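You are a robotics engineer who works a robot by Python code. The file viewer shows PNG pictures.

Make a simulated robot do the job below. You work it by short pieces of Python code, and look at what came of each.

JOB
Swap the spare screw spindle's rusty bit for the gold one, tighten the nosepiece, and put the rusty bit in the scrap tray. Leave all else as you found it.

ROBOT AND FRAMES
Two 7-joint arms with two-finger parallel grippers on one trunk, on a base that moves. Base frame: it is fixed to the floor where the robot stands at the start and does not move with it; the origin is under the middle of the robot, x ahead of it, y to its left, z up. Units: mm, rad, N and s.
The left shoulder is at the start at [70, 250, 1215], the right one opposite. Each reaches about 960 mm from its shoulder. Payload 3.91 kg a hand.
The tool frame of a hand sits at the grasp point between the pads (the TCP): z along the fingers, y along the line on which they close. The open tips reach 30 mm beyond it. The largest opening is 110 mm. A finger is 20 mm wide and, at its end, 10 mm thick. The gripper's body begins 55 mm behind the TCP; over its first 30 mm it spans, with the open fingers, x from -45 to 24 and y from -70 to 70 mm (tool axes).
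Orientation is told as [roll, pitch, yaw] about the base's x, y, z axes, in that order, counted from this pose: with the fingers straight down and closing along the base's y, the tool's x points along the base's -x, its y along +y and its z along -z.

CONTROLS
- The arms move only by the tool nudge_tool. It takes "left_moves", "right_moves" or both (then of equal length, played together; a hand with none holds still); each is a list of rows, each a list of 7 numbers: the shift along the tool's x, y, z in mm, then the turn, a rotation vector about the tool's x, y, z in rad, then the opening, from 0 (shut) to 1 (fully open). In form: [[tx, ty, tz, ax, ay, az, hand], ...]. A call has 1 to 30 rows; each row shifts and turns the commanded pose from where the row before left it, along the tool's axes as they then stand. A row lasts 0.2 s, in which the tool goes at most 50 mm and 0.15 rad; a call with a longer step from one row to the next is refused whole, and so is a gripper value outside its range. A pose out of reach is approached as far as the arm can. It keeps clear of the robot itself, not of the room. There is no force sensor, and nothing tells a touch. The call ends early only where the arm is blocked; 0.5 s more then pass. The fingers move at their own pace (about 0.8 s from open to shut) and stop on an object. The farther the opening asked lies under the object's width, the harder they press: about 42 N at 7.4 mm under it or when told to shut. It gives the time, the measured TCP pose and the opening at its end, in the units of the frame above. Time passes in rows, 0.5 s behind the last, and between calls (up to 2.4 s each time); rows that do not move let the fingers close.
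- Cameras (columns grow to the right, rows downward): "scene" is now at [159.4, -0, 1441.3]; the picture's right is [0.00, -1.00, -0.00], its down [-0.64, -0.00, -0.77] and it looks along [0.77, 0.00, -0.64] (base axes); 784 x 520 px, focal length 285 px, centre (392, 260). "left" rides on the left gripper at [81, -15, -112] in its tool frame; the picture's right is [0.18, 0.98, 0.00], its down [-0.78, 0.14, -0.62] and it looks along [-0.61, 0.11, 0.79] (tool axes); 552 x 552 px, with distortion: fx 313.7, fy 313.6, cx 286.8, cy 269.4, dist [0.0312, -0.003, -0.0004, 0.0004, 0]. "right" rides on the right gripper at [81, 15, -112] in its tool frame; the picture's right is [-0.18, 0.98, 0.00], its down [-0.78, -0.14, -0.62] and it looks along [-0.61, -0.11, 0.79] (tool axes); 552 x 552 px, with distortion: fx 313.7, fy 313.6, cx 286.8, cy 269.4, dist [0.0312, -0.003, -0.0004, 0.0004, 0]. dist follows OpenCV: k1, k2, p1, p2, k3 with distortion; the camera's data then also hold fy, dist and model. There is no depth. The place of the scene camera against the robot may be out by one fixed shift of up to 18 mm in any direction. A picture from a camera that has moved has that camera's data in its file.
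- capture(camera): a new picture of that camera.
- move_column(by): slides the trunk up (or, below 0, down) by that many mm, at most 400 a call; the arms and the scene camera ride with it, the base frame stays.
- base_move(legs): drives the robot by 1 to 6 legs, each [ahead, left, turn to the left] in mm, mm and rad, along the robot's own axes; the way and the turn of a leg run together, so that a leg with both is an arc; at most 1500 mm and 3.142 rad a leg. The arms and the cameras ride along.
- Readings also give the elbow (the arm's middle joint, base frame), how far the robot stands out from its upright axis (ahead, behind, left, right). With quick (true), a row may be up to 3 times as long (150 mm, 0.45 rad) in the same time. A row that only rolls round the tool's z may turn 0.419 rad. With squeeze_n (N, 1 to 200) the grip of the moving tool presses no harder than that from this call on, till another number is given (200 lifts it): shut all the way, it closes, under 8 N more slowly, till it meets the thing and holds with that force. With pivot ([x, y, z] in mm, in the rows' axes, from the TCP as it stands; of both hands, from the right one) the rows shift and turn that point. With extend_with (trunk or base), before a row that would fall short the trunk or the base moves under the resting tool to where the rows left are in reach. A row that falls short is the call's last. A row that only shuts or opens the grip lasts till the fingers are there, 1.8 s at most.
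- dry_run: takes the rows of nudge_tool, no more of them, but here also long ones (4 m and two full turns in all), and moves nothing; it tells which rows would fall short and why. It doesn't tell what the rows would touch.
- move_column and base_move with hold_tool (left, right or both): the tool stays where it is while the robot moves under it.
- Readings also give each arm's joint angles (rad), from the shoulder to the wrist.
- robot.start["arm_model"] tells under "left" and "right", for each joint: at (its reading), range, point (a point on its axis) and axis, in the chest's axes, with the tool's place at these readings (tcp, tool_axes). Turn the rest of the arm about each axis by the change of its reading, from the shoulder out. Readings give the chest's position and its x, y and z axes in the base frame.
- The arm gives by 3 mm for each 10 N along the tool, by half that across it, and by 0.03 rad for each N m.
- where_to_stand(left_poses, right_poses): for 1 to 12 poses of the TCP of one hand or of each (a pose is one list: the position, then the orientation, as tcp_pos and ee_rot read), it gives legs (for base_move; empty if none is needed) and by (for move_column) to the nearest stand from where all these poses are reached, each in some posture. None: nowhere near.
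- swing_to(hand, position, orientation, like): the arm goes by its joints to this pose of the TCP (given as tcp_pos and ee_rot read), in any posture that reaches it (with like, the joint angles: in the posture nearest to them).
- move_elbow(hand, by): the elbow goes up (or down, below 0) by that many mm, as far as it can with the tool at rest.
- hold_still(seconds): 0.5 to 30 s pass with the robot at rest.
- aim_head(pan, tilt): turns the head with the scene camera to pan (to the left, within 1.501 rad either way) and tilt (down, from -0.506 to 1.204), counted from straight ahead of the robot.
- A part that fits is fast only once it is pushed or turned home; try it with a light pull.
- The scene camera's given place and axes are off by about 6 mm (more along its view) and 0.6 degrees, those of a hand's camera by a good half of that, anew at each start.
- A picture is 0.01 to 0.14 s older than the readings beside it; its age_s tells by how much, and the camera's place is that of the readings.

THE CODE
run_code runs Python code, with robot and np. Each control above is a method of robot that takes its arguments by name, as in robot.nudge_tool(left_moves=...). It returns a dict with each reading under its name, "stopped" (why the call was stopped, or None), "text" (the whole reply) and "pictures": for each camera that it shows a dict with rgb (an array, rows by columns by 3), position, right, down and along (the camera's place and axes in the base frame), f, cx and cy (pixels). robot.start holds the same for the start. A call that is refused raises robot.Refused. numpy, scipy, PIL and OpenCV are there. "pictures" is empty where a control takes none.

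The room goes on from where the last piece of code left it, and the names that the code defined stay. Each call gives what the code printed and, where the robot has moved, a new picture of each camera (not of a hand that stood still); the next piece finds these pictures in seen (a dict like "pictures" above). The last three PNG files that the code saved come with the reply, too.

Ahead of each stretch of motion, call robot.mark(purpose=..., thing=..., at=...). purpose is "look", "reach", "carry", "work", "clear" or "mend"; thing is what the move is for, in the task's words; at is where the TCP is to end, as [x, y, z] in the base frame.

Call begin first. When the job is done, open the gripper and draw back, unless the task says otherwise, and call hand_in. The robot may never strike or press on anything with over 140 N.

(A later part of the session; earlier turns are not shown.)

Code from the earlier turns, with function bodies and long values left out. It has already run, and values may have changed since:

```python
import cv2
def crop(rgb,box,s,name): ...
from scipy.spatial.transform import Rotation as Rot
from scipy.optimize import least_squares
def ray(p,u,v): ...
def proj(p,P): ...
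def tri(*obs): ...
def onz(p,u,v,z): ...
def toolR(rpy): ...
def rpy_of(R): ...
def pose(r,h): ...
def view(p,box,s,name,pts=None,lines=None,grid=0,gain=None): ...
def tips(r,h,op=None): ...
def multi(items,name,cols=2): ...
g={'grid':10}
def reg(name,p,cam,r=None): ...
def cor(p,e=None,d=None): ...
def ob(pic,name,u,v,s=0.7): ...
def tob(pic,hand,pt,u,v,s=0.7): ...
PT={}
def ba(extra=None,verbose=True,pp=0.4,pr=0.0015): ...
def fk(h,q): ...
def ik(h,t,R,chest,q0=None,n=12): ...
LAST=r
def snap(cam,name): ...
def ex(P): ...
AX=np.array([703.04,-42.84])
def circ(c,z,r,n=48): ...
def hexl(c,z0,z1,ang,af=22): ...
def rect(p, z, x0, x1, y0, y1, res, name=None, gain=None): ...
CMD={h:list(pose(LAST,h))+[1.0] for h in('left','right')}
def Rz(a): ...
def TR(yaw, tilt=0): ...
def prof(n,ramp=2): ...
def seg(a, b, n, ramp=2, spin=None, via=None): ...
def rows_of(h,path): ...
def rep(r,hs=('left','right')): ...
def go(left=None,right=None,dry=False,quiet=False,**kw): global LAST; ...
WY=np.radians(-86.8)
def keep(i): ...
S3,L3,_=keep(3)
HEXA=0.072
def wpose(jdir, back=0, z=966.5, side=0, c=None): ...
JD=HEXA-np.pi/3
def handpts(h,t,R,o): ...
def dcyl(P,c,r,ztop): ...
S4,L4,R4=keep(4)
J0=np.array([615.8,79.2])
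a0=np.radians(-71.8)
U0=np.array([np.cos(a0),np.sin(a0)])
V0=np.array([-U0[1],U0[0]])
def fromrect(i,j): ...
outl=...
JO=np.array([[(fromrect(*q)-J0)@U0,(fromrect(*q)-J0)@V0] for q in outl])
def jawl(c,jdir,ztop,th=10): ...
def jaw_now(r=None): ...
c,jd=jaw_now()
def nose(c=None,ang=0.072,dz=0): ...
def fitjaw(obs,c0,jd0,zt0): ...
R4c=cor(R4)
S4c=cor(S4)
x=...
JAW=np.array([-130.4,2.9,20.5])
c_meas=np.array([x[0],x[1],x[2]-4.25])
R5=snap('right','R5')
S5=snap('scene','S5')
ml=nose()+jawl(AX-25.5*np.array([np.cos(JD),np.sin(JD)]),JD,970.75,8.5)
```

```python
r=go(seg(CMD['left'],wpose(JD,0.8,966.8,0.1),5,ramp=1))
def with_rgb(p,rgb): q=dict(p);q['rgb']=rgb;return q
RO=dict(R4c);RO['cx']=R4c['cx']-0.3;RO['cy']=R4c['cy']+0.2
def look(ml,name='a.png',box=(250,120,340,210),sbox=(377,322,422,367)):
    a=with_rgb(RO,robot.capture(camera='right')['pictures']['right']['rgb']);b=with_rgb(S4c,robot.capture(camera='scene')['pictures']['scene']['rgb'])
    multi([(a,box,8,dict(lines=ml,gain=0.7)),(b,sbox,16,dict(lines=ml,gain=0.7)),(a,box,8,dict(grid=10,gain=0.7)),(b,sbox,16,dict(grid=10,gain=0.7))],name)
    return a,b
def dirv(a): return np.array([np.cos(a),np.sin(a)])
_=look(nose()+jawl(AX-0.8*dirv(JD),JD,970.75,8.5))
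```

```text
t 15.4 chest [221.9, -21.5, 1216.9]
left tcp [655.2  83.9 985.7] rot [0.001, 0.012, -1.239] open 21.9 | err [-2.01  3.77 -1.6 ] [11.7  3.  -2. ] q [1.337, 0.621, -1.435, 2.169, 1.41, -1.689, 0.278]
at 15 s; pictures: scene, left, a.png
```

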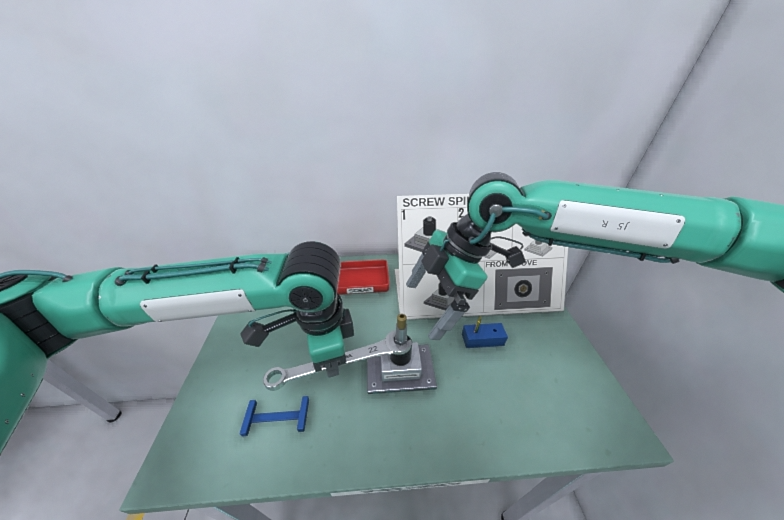

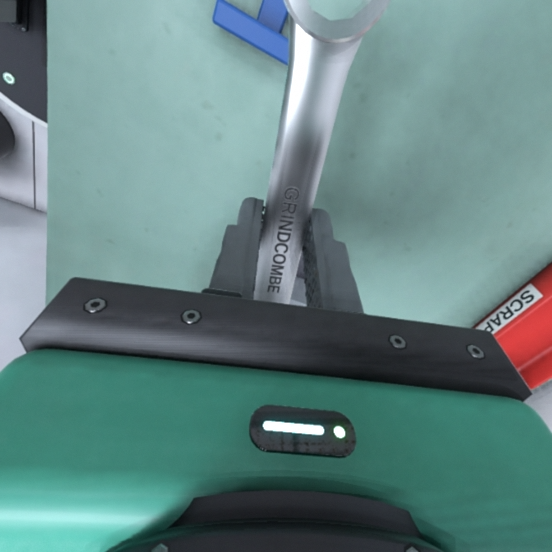

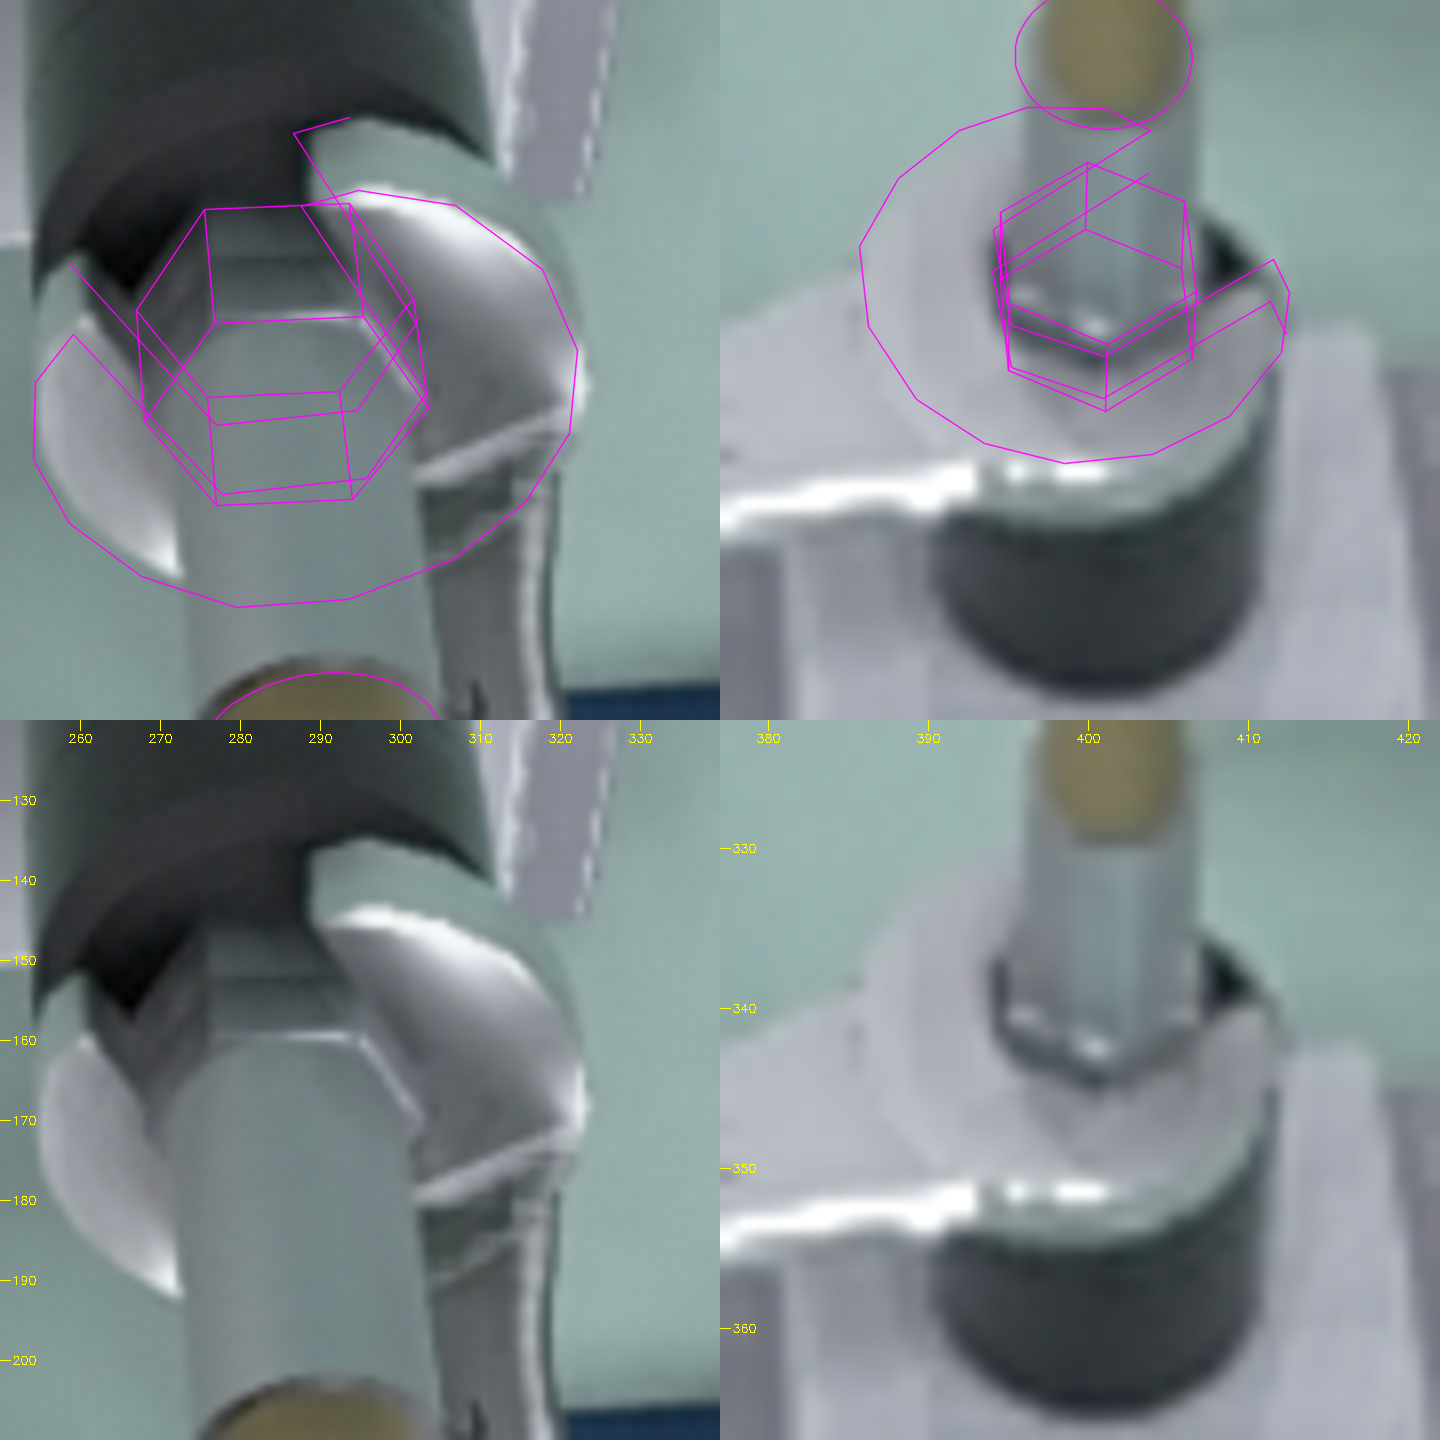

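```python
print(jaw_now())
def pin(p,ref,refrgb,box):
    # shift principal point so that the static patch in box matches the reference picture
    x0,y0,x1,y1=box
    a=cv2.cvtColor(refrgb,cv2.COLOR_RGB2GRAY).astype(np.float32);b=cv2.cvtColor(p,cv2.COLOR_RGB2GRAY).astype(np.float32)
    W=np.array([[1,0,x0],[0,1,y0]],np.float32)
    cc,W=cv2.findTransformECC(a[y0:y1,x0:x1],b,W,cv2.MOTION_TRANSLATION,(3,100,1e-6),None,3)
    q=dict(ref);q['rgb']=p;d=W[:,2]-(x0,y0);q['cx']=ref['cx']+d[0];q['cy']=ref['cy']+d[1]
    return q,d
def look(ml,name='a.png',box=(245,115,335,205),sbox=(377,322,422,367)):
    a,d1=pin(robot.capture(camera='right')['pictures']['right']['rgb'],RO,R4['rgb'],(270,215,302,255));b,d2=pin(robot.capture(camera='scene')['pictures']['scene']['rgb'],S4c,S4['rgb'],(392,360,440,395))
    print('shifts',d1,d2)
    multi([(a,box,8,dict(lines=ml,gain=0.7)),(b,sbox,16,dict(lines=ml,gain=0.7)),(a,box,8,dict(grid=10,gain=0.7)),(b,sbox,16,dict(grid=10,gain=0.7))],name)
    return a,b
a,b=look([])
x=fitjaw([(a,4,0,290,143.8,.7),(a,4,1,288.6,136.5,.7),(a,0,0,260.5,159.7,.7),(a,0,1,260.3,150.5,1.2),(b,4,0,411,339.7,.8),(b,3,0,401,345,.5)],AX,JD,970)
ml=nose()+jawl(x[:2],x[3],x[2],x[4]);_=look(ml)
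```

```text
(array([700.35, -38.2 , 963.64]), np.float64(-0.9772006122008507))
shifts [-0.89 -1.17] [ 0.33 -0.08]
jaw [700.82 -41.62 969.58] dir -56.50876887111989 th 7.630976921595303 back 2.2440279131909913 side -1.1715516237822379 res [-0.7  0.4 -0.  -0.8  0.5  0.1  0.   1.1  0.8 -0.4 -0.1  0.7 -0.7 -0.7 -0.1]
shifts [-0.89 -1.15] [ 0.34 -0.1 ]
at 15 s; pictures: a.png
```

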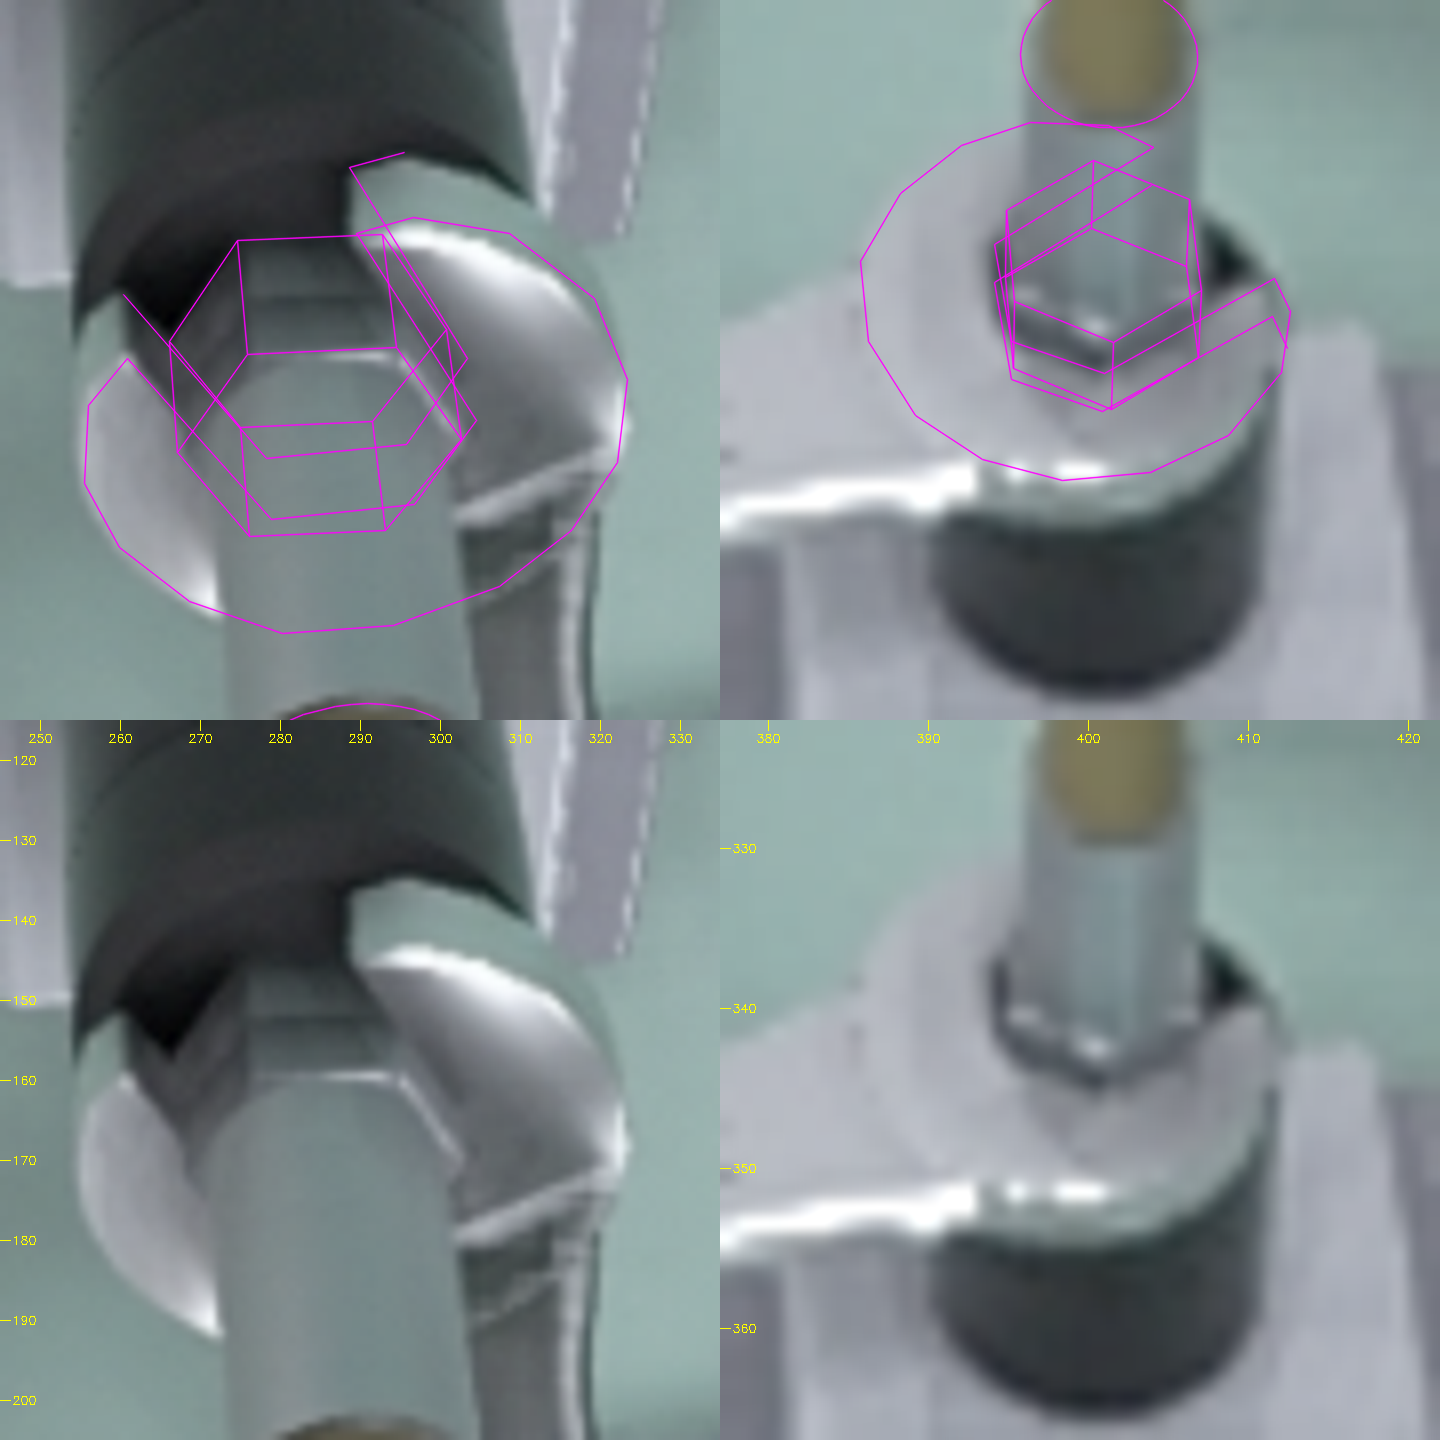

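```python
def arc(j0,j1,n,back0,back1,z0=967.0,z1=None,side=0,ramp=1):
    z1=z0 if z1 is None else z1
    return [wpose(j0+(j1-j0)*s,back0+(back1-back0)*min(1,2*s),z0+(z1-z0)*s,side) for s in prof(n,ramp)]
def wstate(r=None):
    r=LAST if r is None else r
    t,R=pose(r,'left');e=CMD['left'][1].T@(t-CMD['left'][0]);er=Rot.from_matrix(CMD['left'][1].T@R).as_rotvec()
    a=np.degrees(np.arctan2(t[1]-AX[1],t[0]-AX[0]));tc=CMD['left'][0];ac=np.degrees(np.arctan2(tc[1]-AX[1],tc[0]-AX[0]))
    print('tool err',e,'rot err',(er*1000).round(1),'bearing',round(a,2),'cmd',round(ac,2),'radius',np.hypot(*(t[:2]-AX)).round(1),'chest',r['chest position'])
wstate()
robot.mark(purpose='work',thing='nosepiece',at=[float(v) for v in wpose(JD+np.radians(40),3.5)[0]])
J1=JD+np.radians(7)
r=go(arc(JD,J1,5,0.8,3.5));wstate()
_=look(nose(ang=HEXA+np.radians(0)))
```

```text
tool err [ 4.22 -0.66  1.6 ] rot err [-1. 12.  2.] bearing 110.68 cmd 110.44 radius 135.5 chest [221.9, -21.5, 1216.9]
t 16.7 chest [223.3, -23.4, 1217.4]
left tcp [643.   76.7 985. ] rot [0.012, 0.006, -1.129] open 22.0 | err [ 2.29  1.1  -2.5 ] [ 10.6  -8.2 -14.2] q [1.328, 0.611, -1.431, 2.208, 1.396, -1.698, 0.438]
tool err [-0.02  2.54  2.5 ] rot err [-12.    5.9  14.2] bearing 116.67 cmd 117.75 radius 133.8 chest [223.3, -23.4, 1217.4]
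shifts [ 0.62 -0.14] [0.38 0.26]
at 17 s; pictures: scene, left, a.png
```

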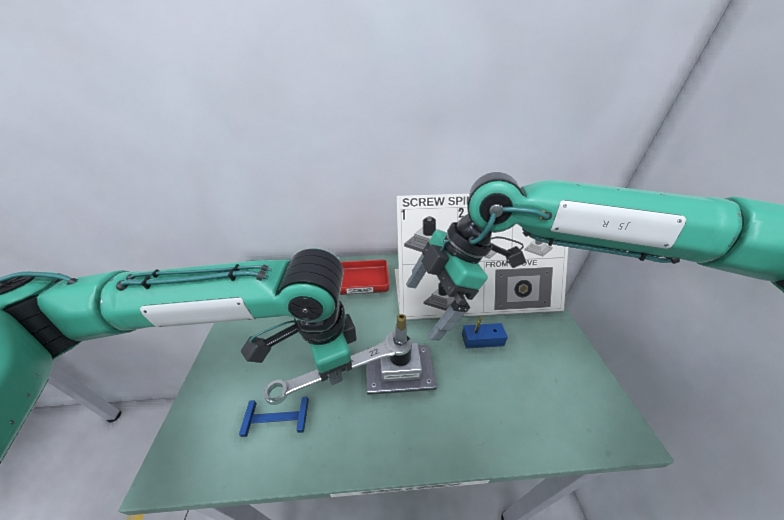

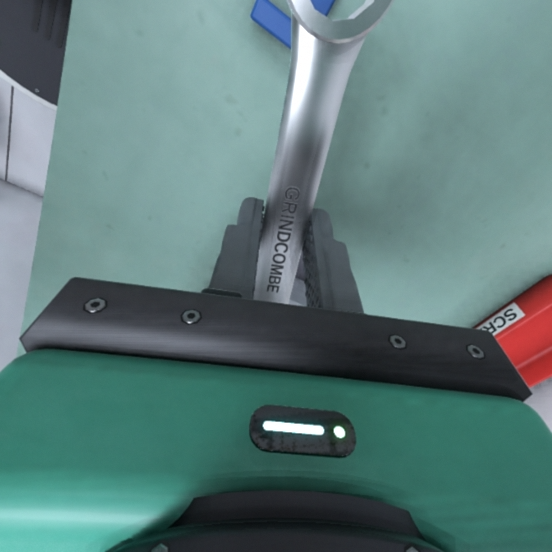

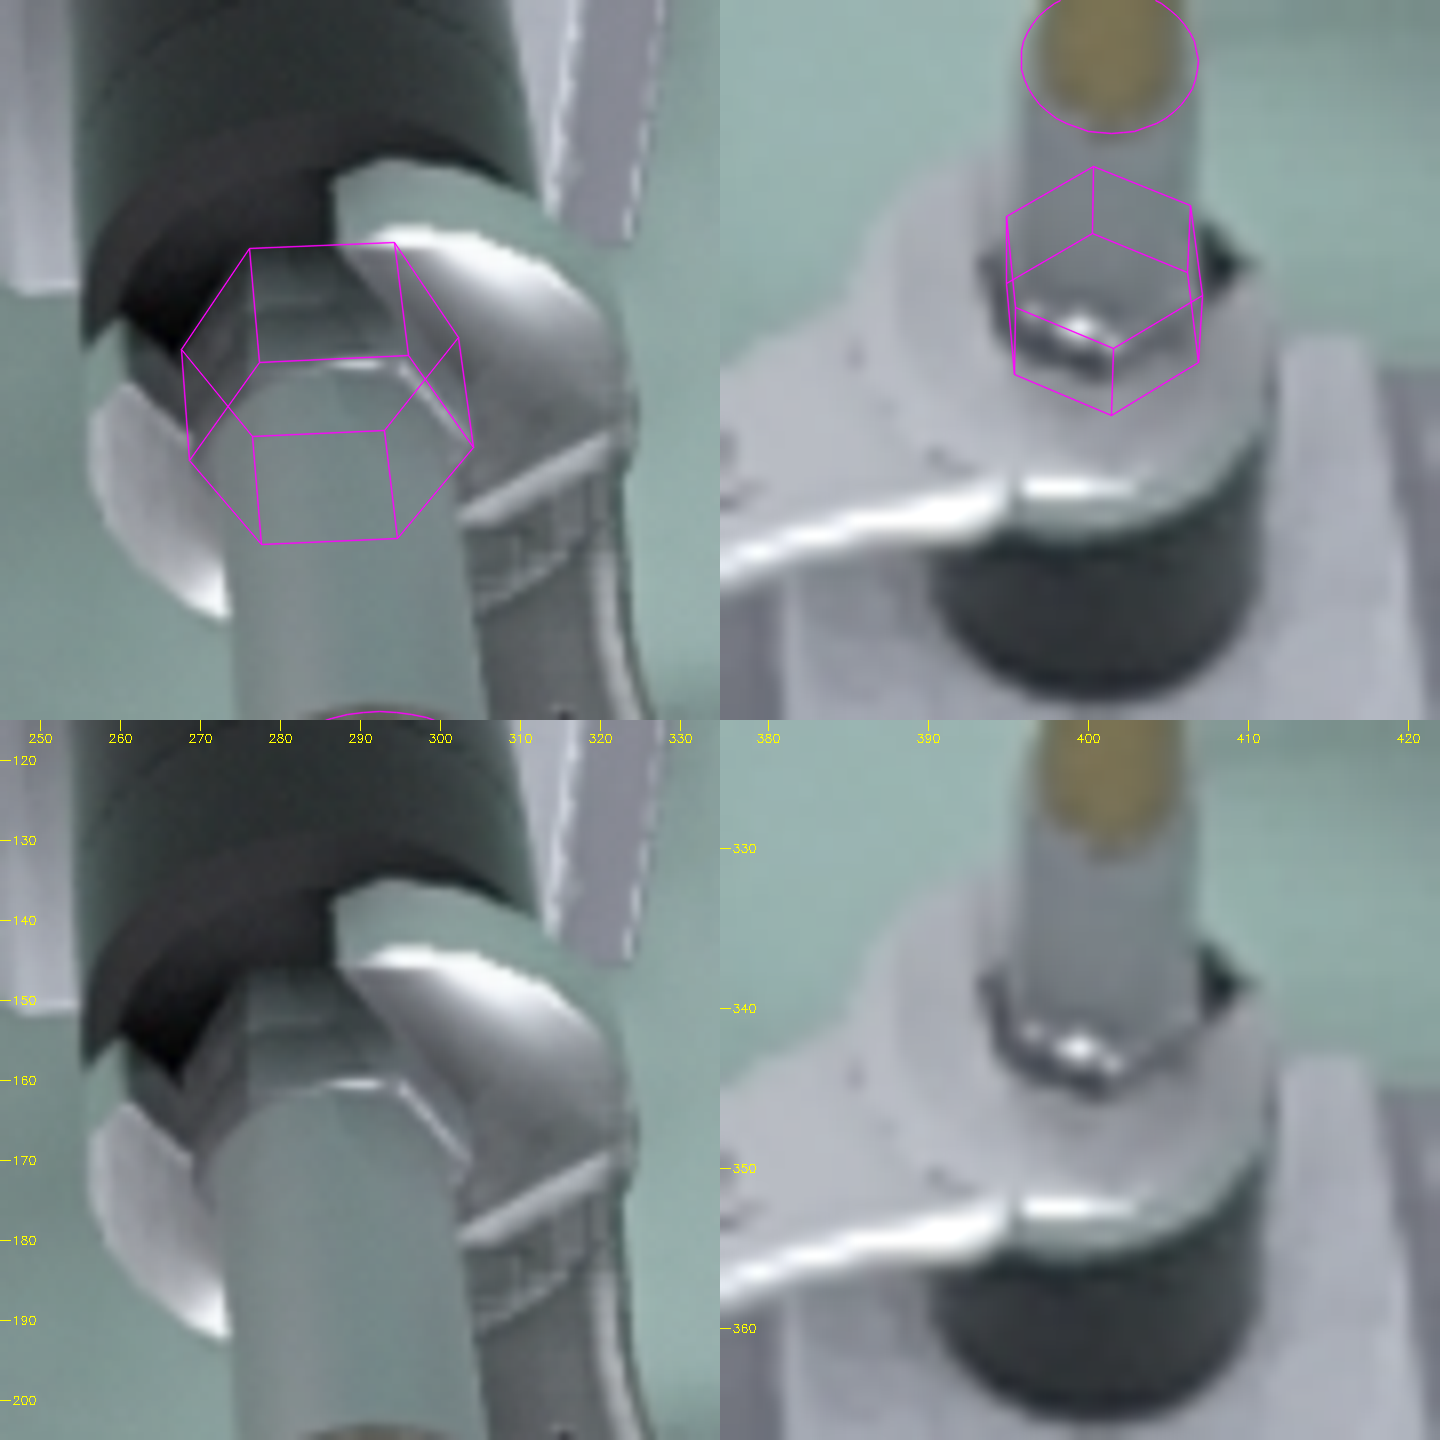

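```python
J2=JD+np.radians(11)
r=go(arc(J1,J2,3,3.5,3.5,967,967.5));wstate()
_=look(nose(ang=HEXA+np.radians(0)))
```

```text
t 17.7 chest [222.9, -23.4, 1217.4]
left tcp [635.2  71.4 985.9] rot [0.009, 0.004, -1.053] open 22.0 | err [ 2.6   0.44 -2.1 ] [ 8.  -5.8 -8. ] q [1.321, 0.597, -1.429, 2.224, 1.395, -1.705, 0.538]
tool err [-0.92  2.47  2.1 ] rot err [-9.  4.  8.] bearing 120.7 cmd 121.75 radius 132.9 chest [222.9, -23.4, 1217.4]
shifts [ 0.18 -0.32] [0.4 0.2]
at 18 s; pictures: scene, left, a.png
```

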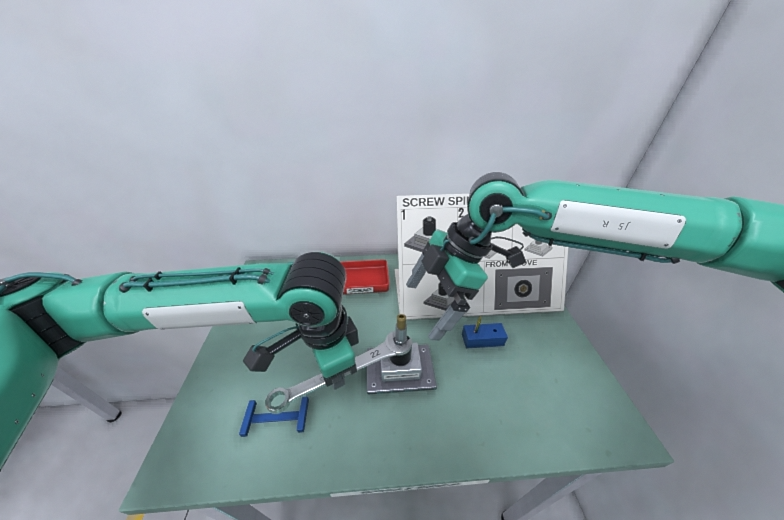

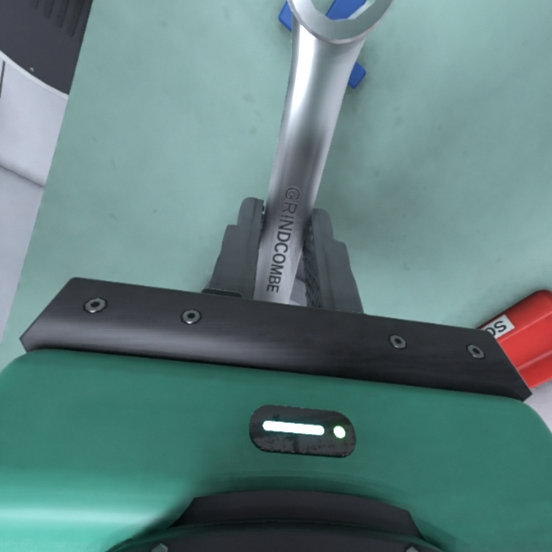

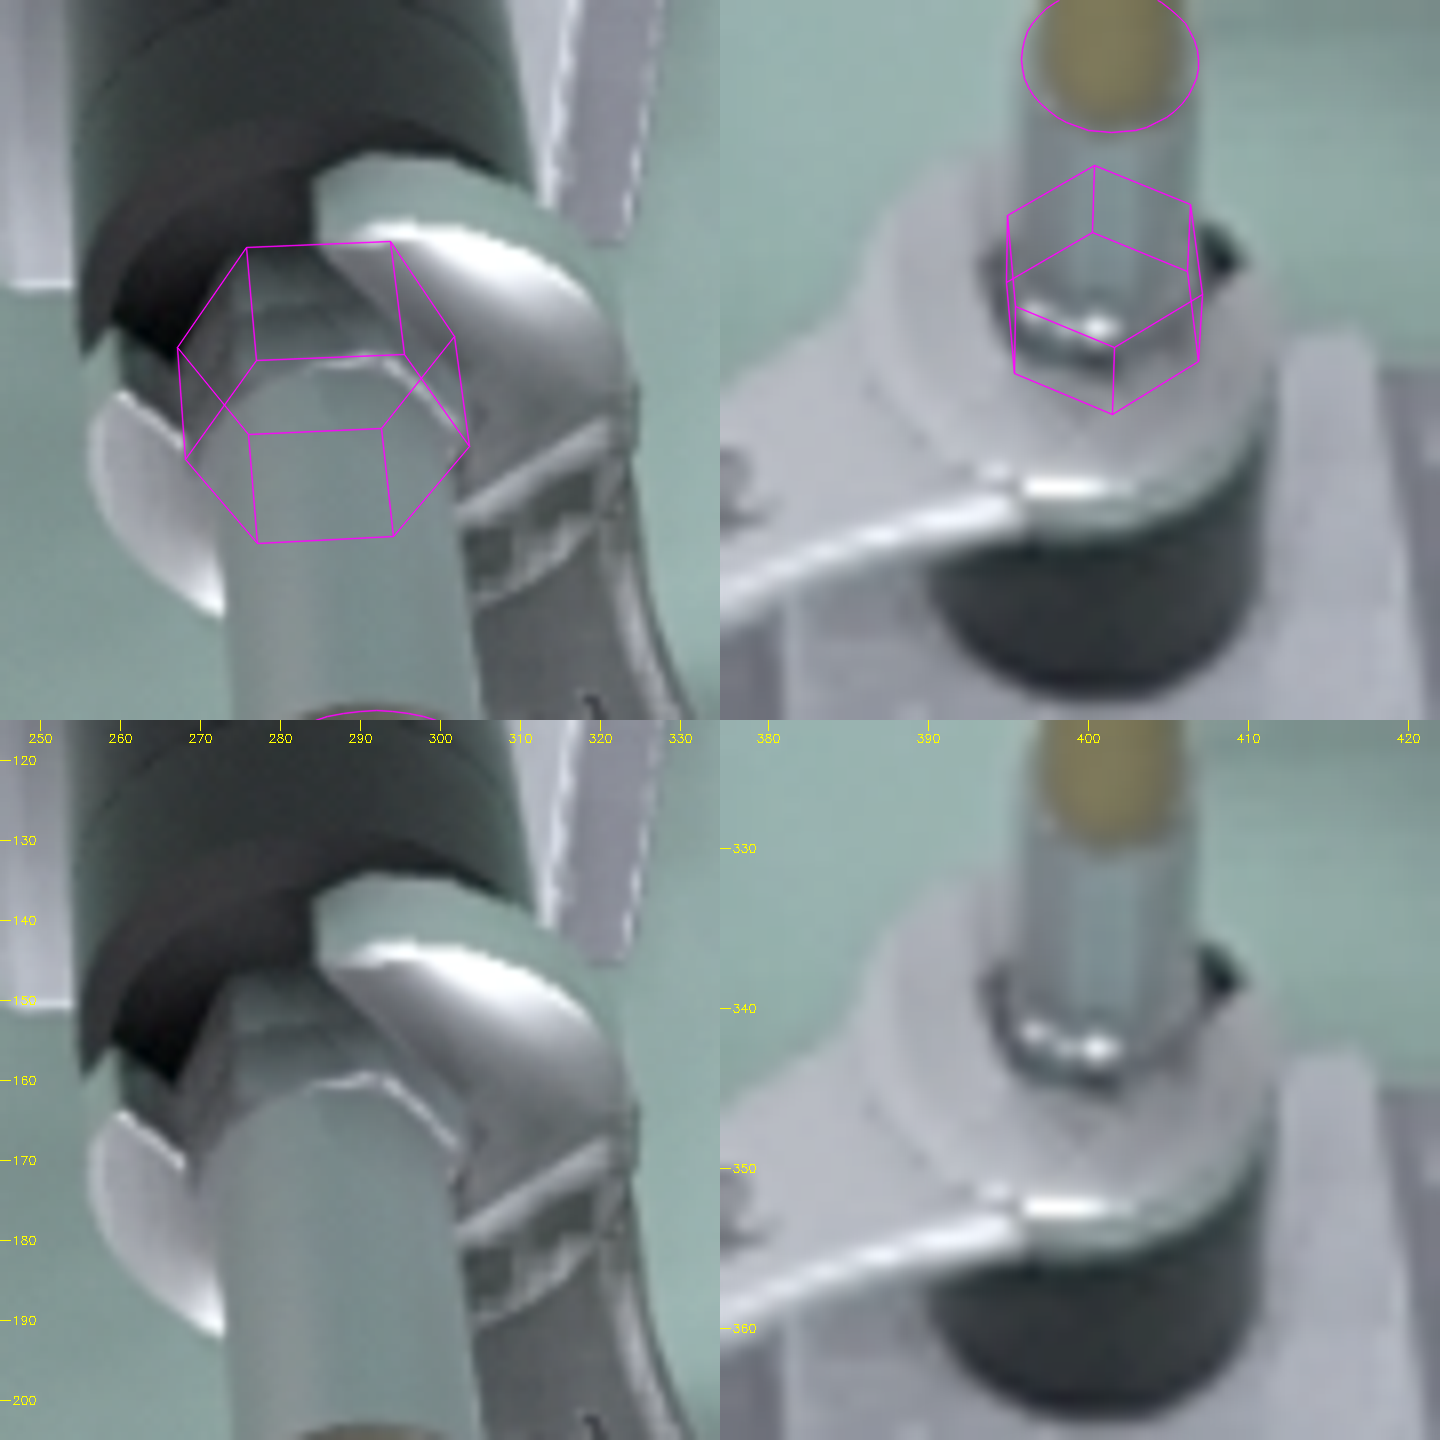

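```python
J3=JD+np.radians(45)
r=go(arc(J2,J3,8,3.5,3.5,967.5,968,ramp=2));wstate()
_=look(nose(ang=HEXA+np.radians(42)))
```

```text
t 19.7 chest [223.9, -24.3, 1212.1]
left tcp [581.1  11.7 986.1] rot [-0.003, 0.005, -0.451] open 22.0 | err [ 0.09 -0.42 -2.4 ] [-0.5  5.8  0.6] q [1.326, 0.414, -1.454, 2.269, 1.41, -1.724, 1.368]
tool err [-0.26 -0.34  2.4 ] rot err [ 3.   5.  -0.6] bearing 155.9 cmd 155.75 radius 133.6 chest [223.9, -24.3, 1212.1]
shifts [-0.11 -0.01] [ 0.94 -1.42]
at 20 s; pictures: scene, left, a.png
```

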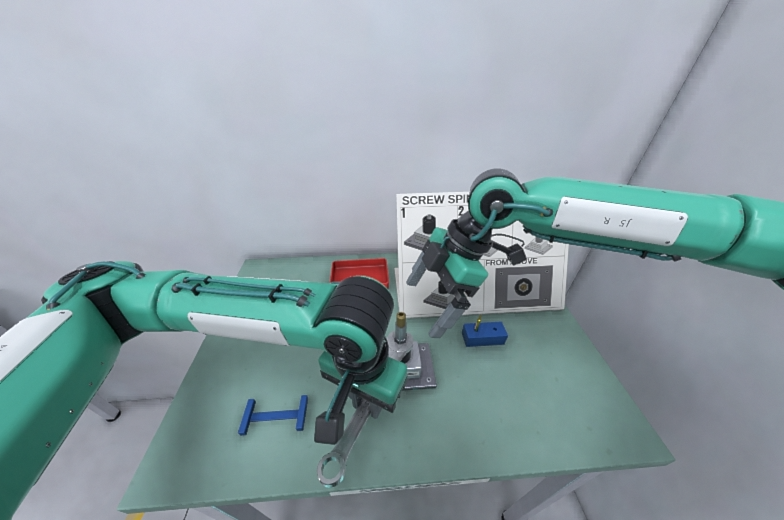

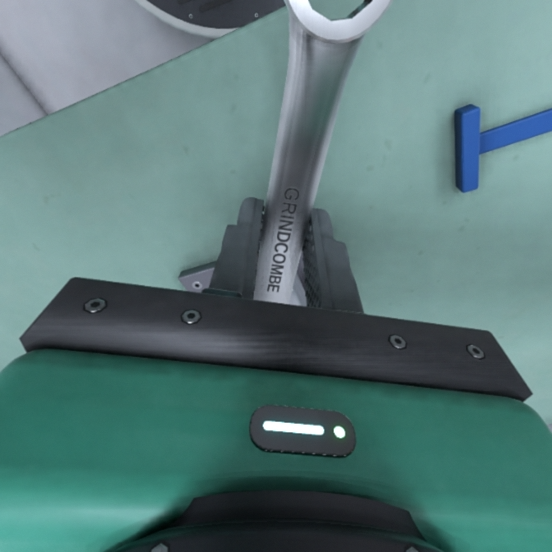

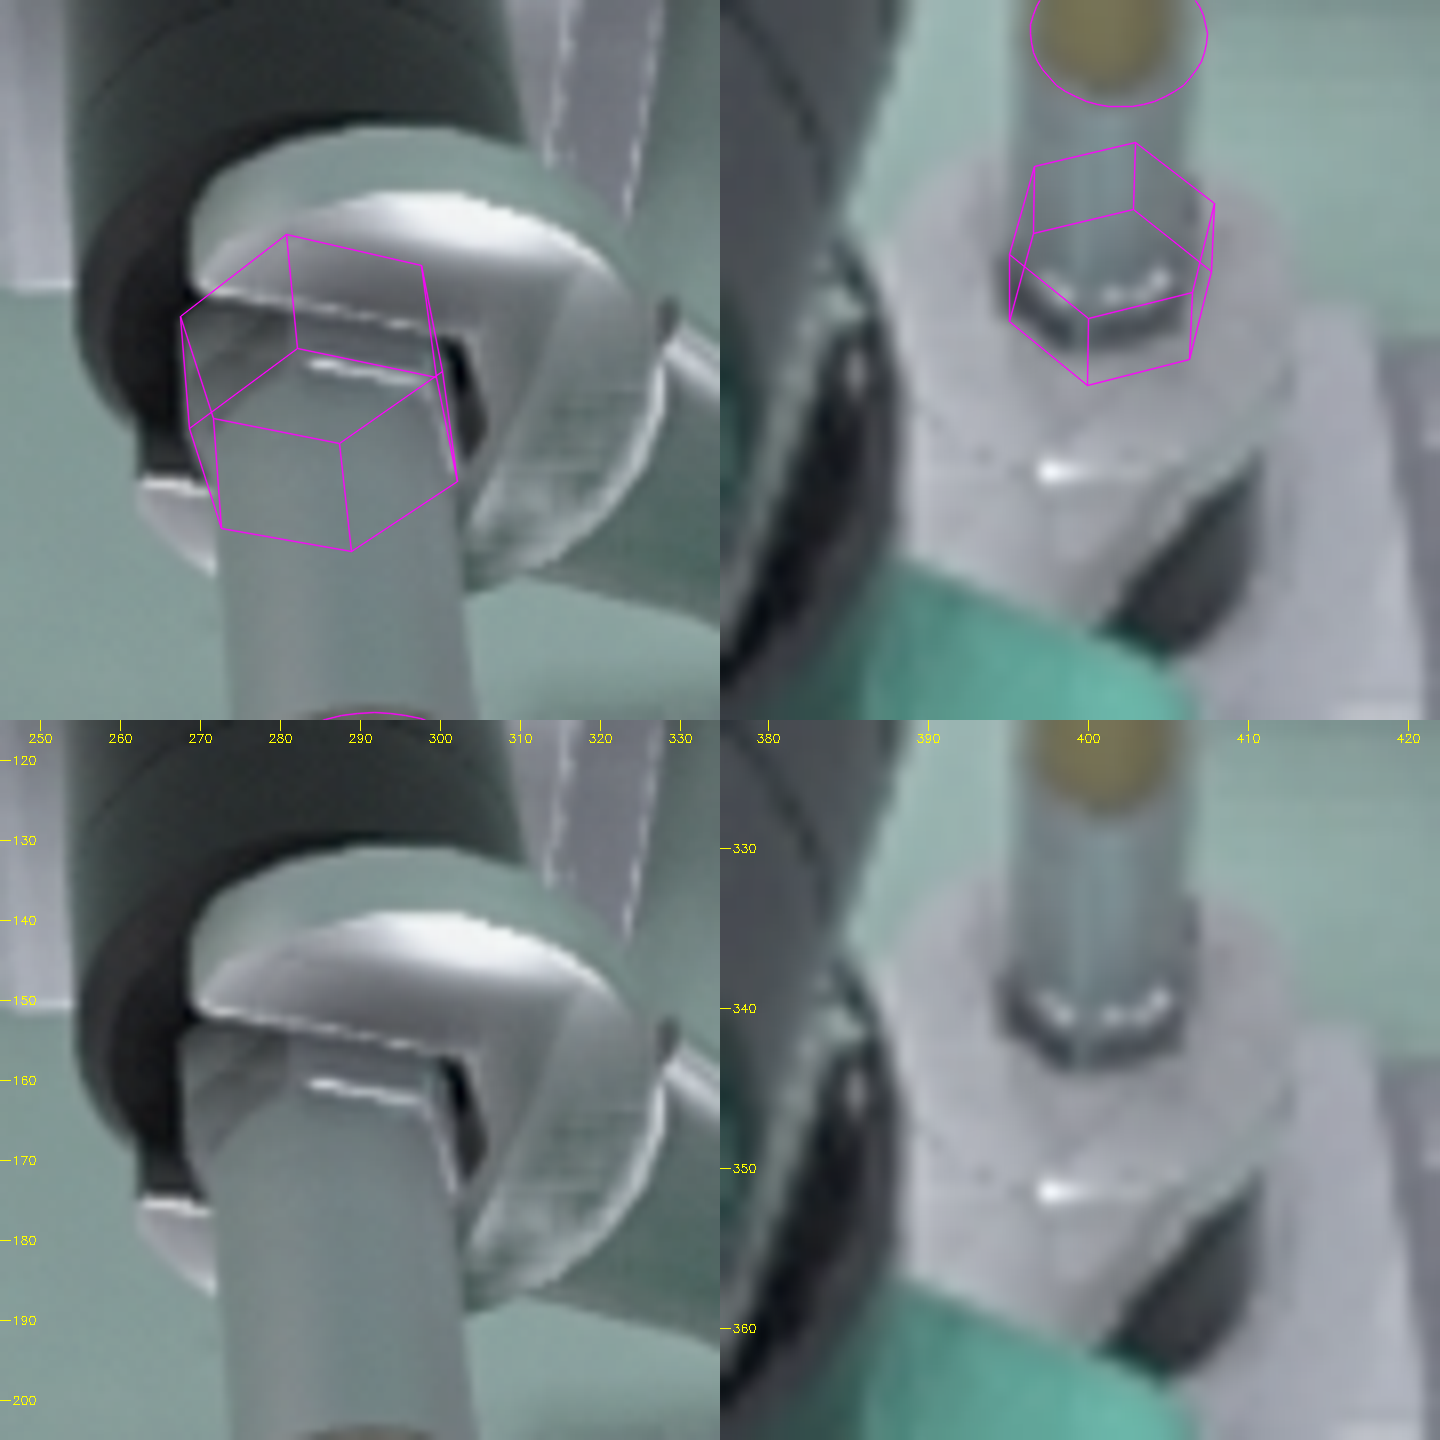

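```python
WD=np.array([604.3,208.9,897.6])
w1=wpose(J3,34,968.5)
above=(WD+[0,0,18],TR(WY),0.0)
pl=seg(CMD['left'],w1,4,ramp=1)+seg(w1,above,12,via=[w1[0]+[-18,25,4],WD+[0,0,95]],ramp=1)+seg(above,(WD,TR(WY),0.0),3,ramp=1)
CMD['right'][0]=CMD['right'][0]+[-0.5,-0.7,1.0]
Y0=-4.6
pre=(np.array([AX[0],AX[1],1048.]),TR(Y0),0.5)
pr=[tuple(CMD['right'])]*5+seg(CMD['right'],pre,10,via=[[706,-55,1070]])
jp=np.array([p[0]+p[1]@JAW for p in pl]);print(np.c_[jp,np.hypot(*(jp[:,:2]-AX).T)].round())
print(min(dcyl(handpts('right',*p),AX,10,1036) for p in pr))
go(pl,pr,dry=True)
```

```text
[[695. -41. 968.   9.]
 [685. -39. 968.  19.]
 [675. -37. 968.  29.]
 [670. -36. 968.  34.]
 [665. -38. 969.  38.]
 [658. -36. 970.  46.]
 [653. -28. 970.  52.]
 [650. -16. 969.  60.]
 [647.  -1. 966.  70.]
 [646.  16. 962.  82.]
 [644.  33. 956.  96.]
 [641.  49. 948. 111.]
 [636.  63. 937. 125.]
 [630.  73. 923. 137.]
 [620.  79. 905. 147.]
 [614.  79. 895. 151.]
 [614.  79. 891. 151.]
 [614.  79. 882. 151.]
 [614.  79. 877. 151.]]
17.50000000000006
left_moves 19 max step 26.1 0.097
right_moves 19 max step 7.8 0.058
every row is in reach
at 20 s; pictures: scene
```

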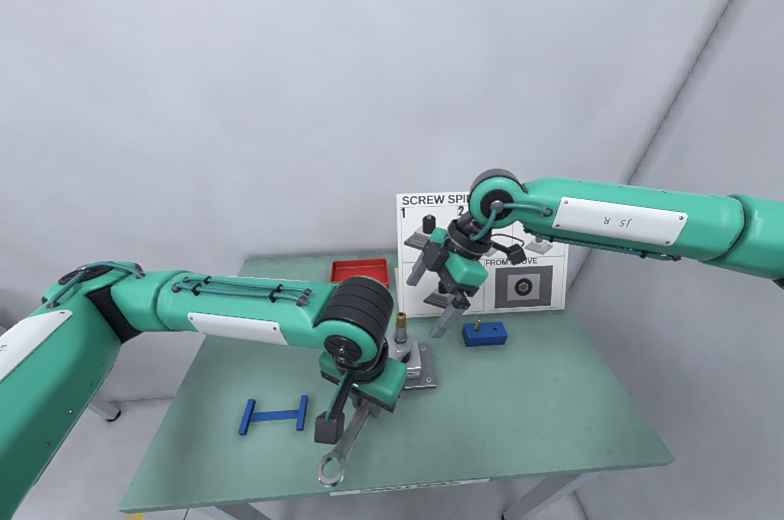

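```python
robot.mark(purpose='carry',thing='wrench',at=[float(v) for v in WD])
r=go(pl,pr)
```

```text
t 23.8 chest [222.2, -21.8, 1217.5]
left tcp [604.1 208.9 895.9] rot [-0.002, -0.004, -1.507] open 22.0 | err [-0.2  0.  -1.7] [-4.1  1.8  7.9] q [1.185, 1.028, -1.573, 2.334, 1.194, -1.466, -0.188]
right tcp [ 704.4  -43.4 1048.9] rot [0.003, 0.001, 1.678] open 54.7 | err [ 1.36 -0.56  0.9 ] [-1.3  2.9 -5.2] q [1.782, 0.403, -1.74, 1.937, -1.421, 1.422, 2.976]
at 24 s; pictures: scene, right, left
```

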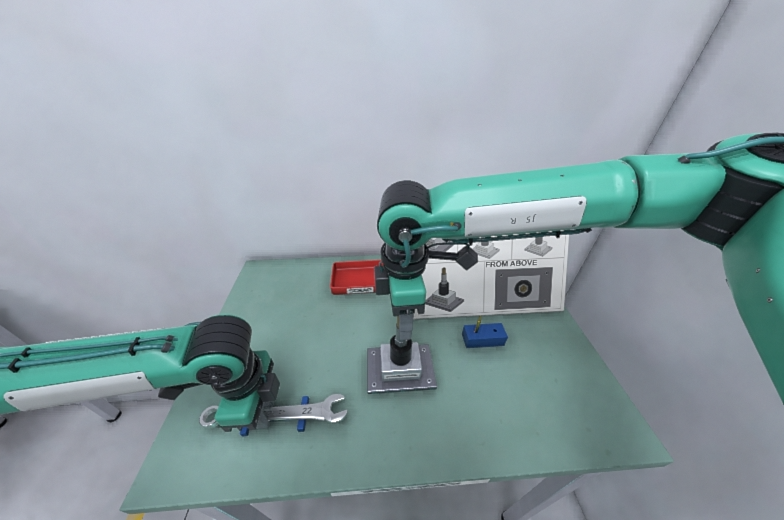

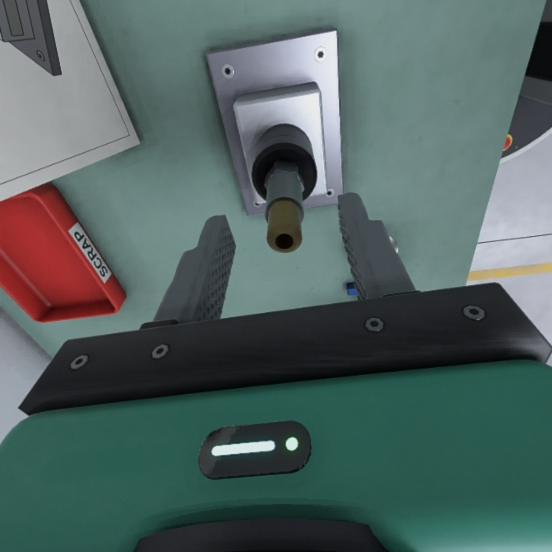

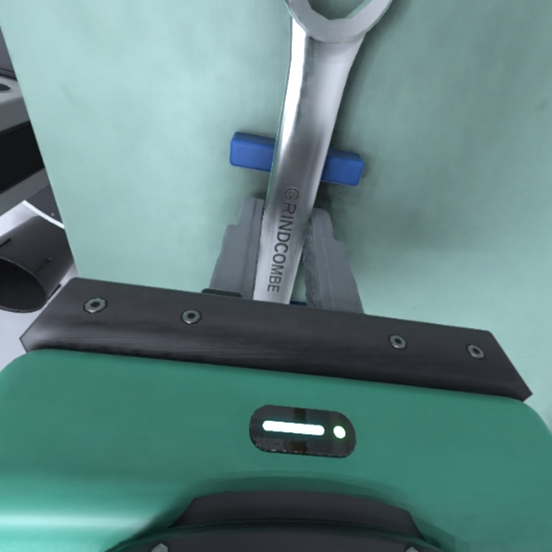

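```python
S6,L6,R6=keep(6)
view(cor(R6),(205,35,365,262),6,'a.png',grid=10,pts=[PT[n] for n in('NL','NR','FL','FR','top')],lines=nose(ang=HEXA+np.radians(42)))
view(cor(R4),(205,0,345,152),7,'b.png',grid=10,pts=[PT[n] for n in('NL','NR','FL','FR','top')])
```

```text
at 24 s; pictures: a.png, b.png
```

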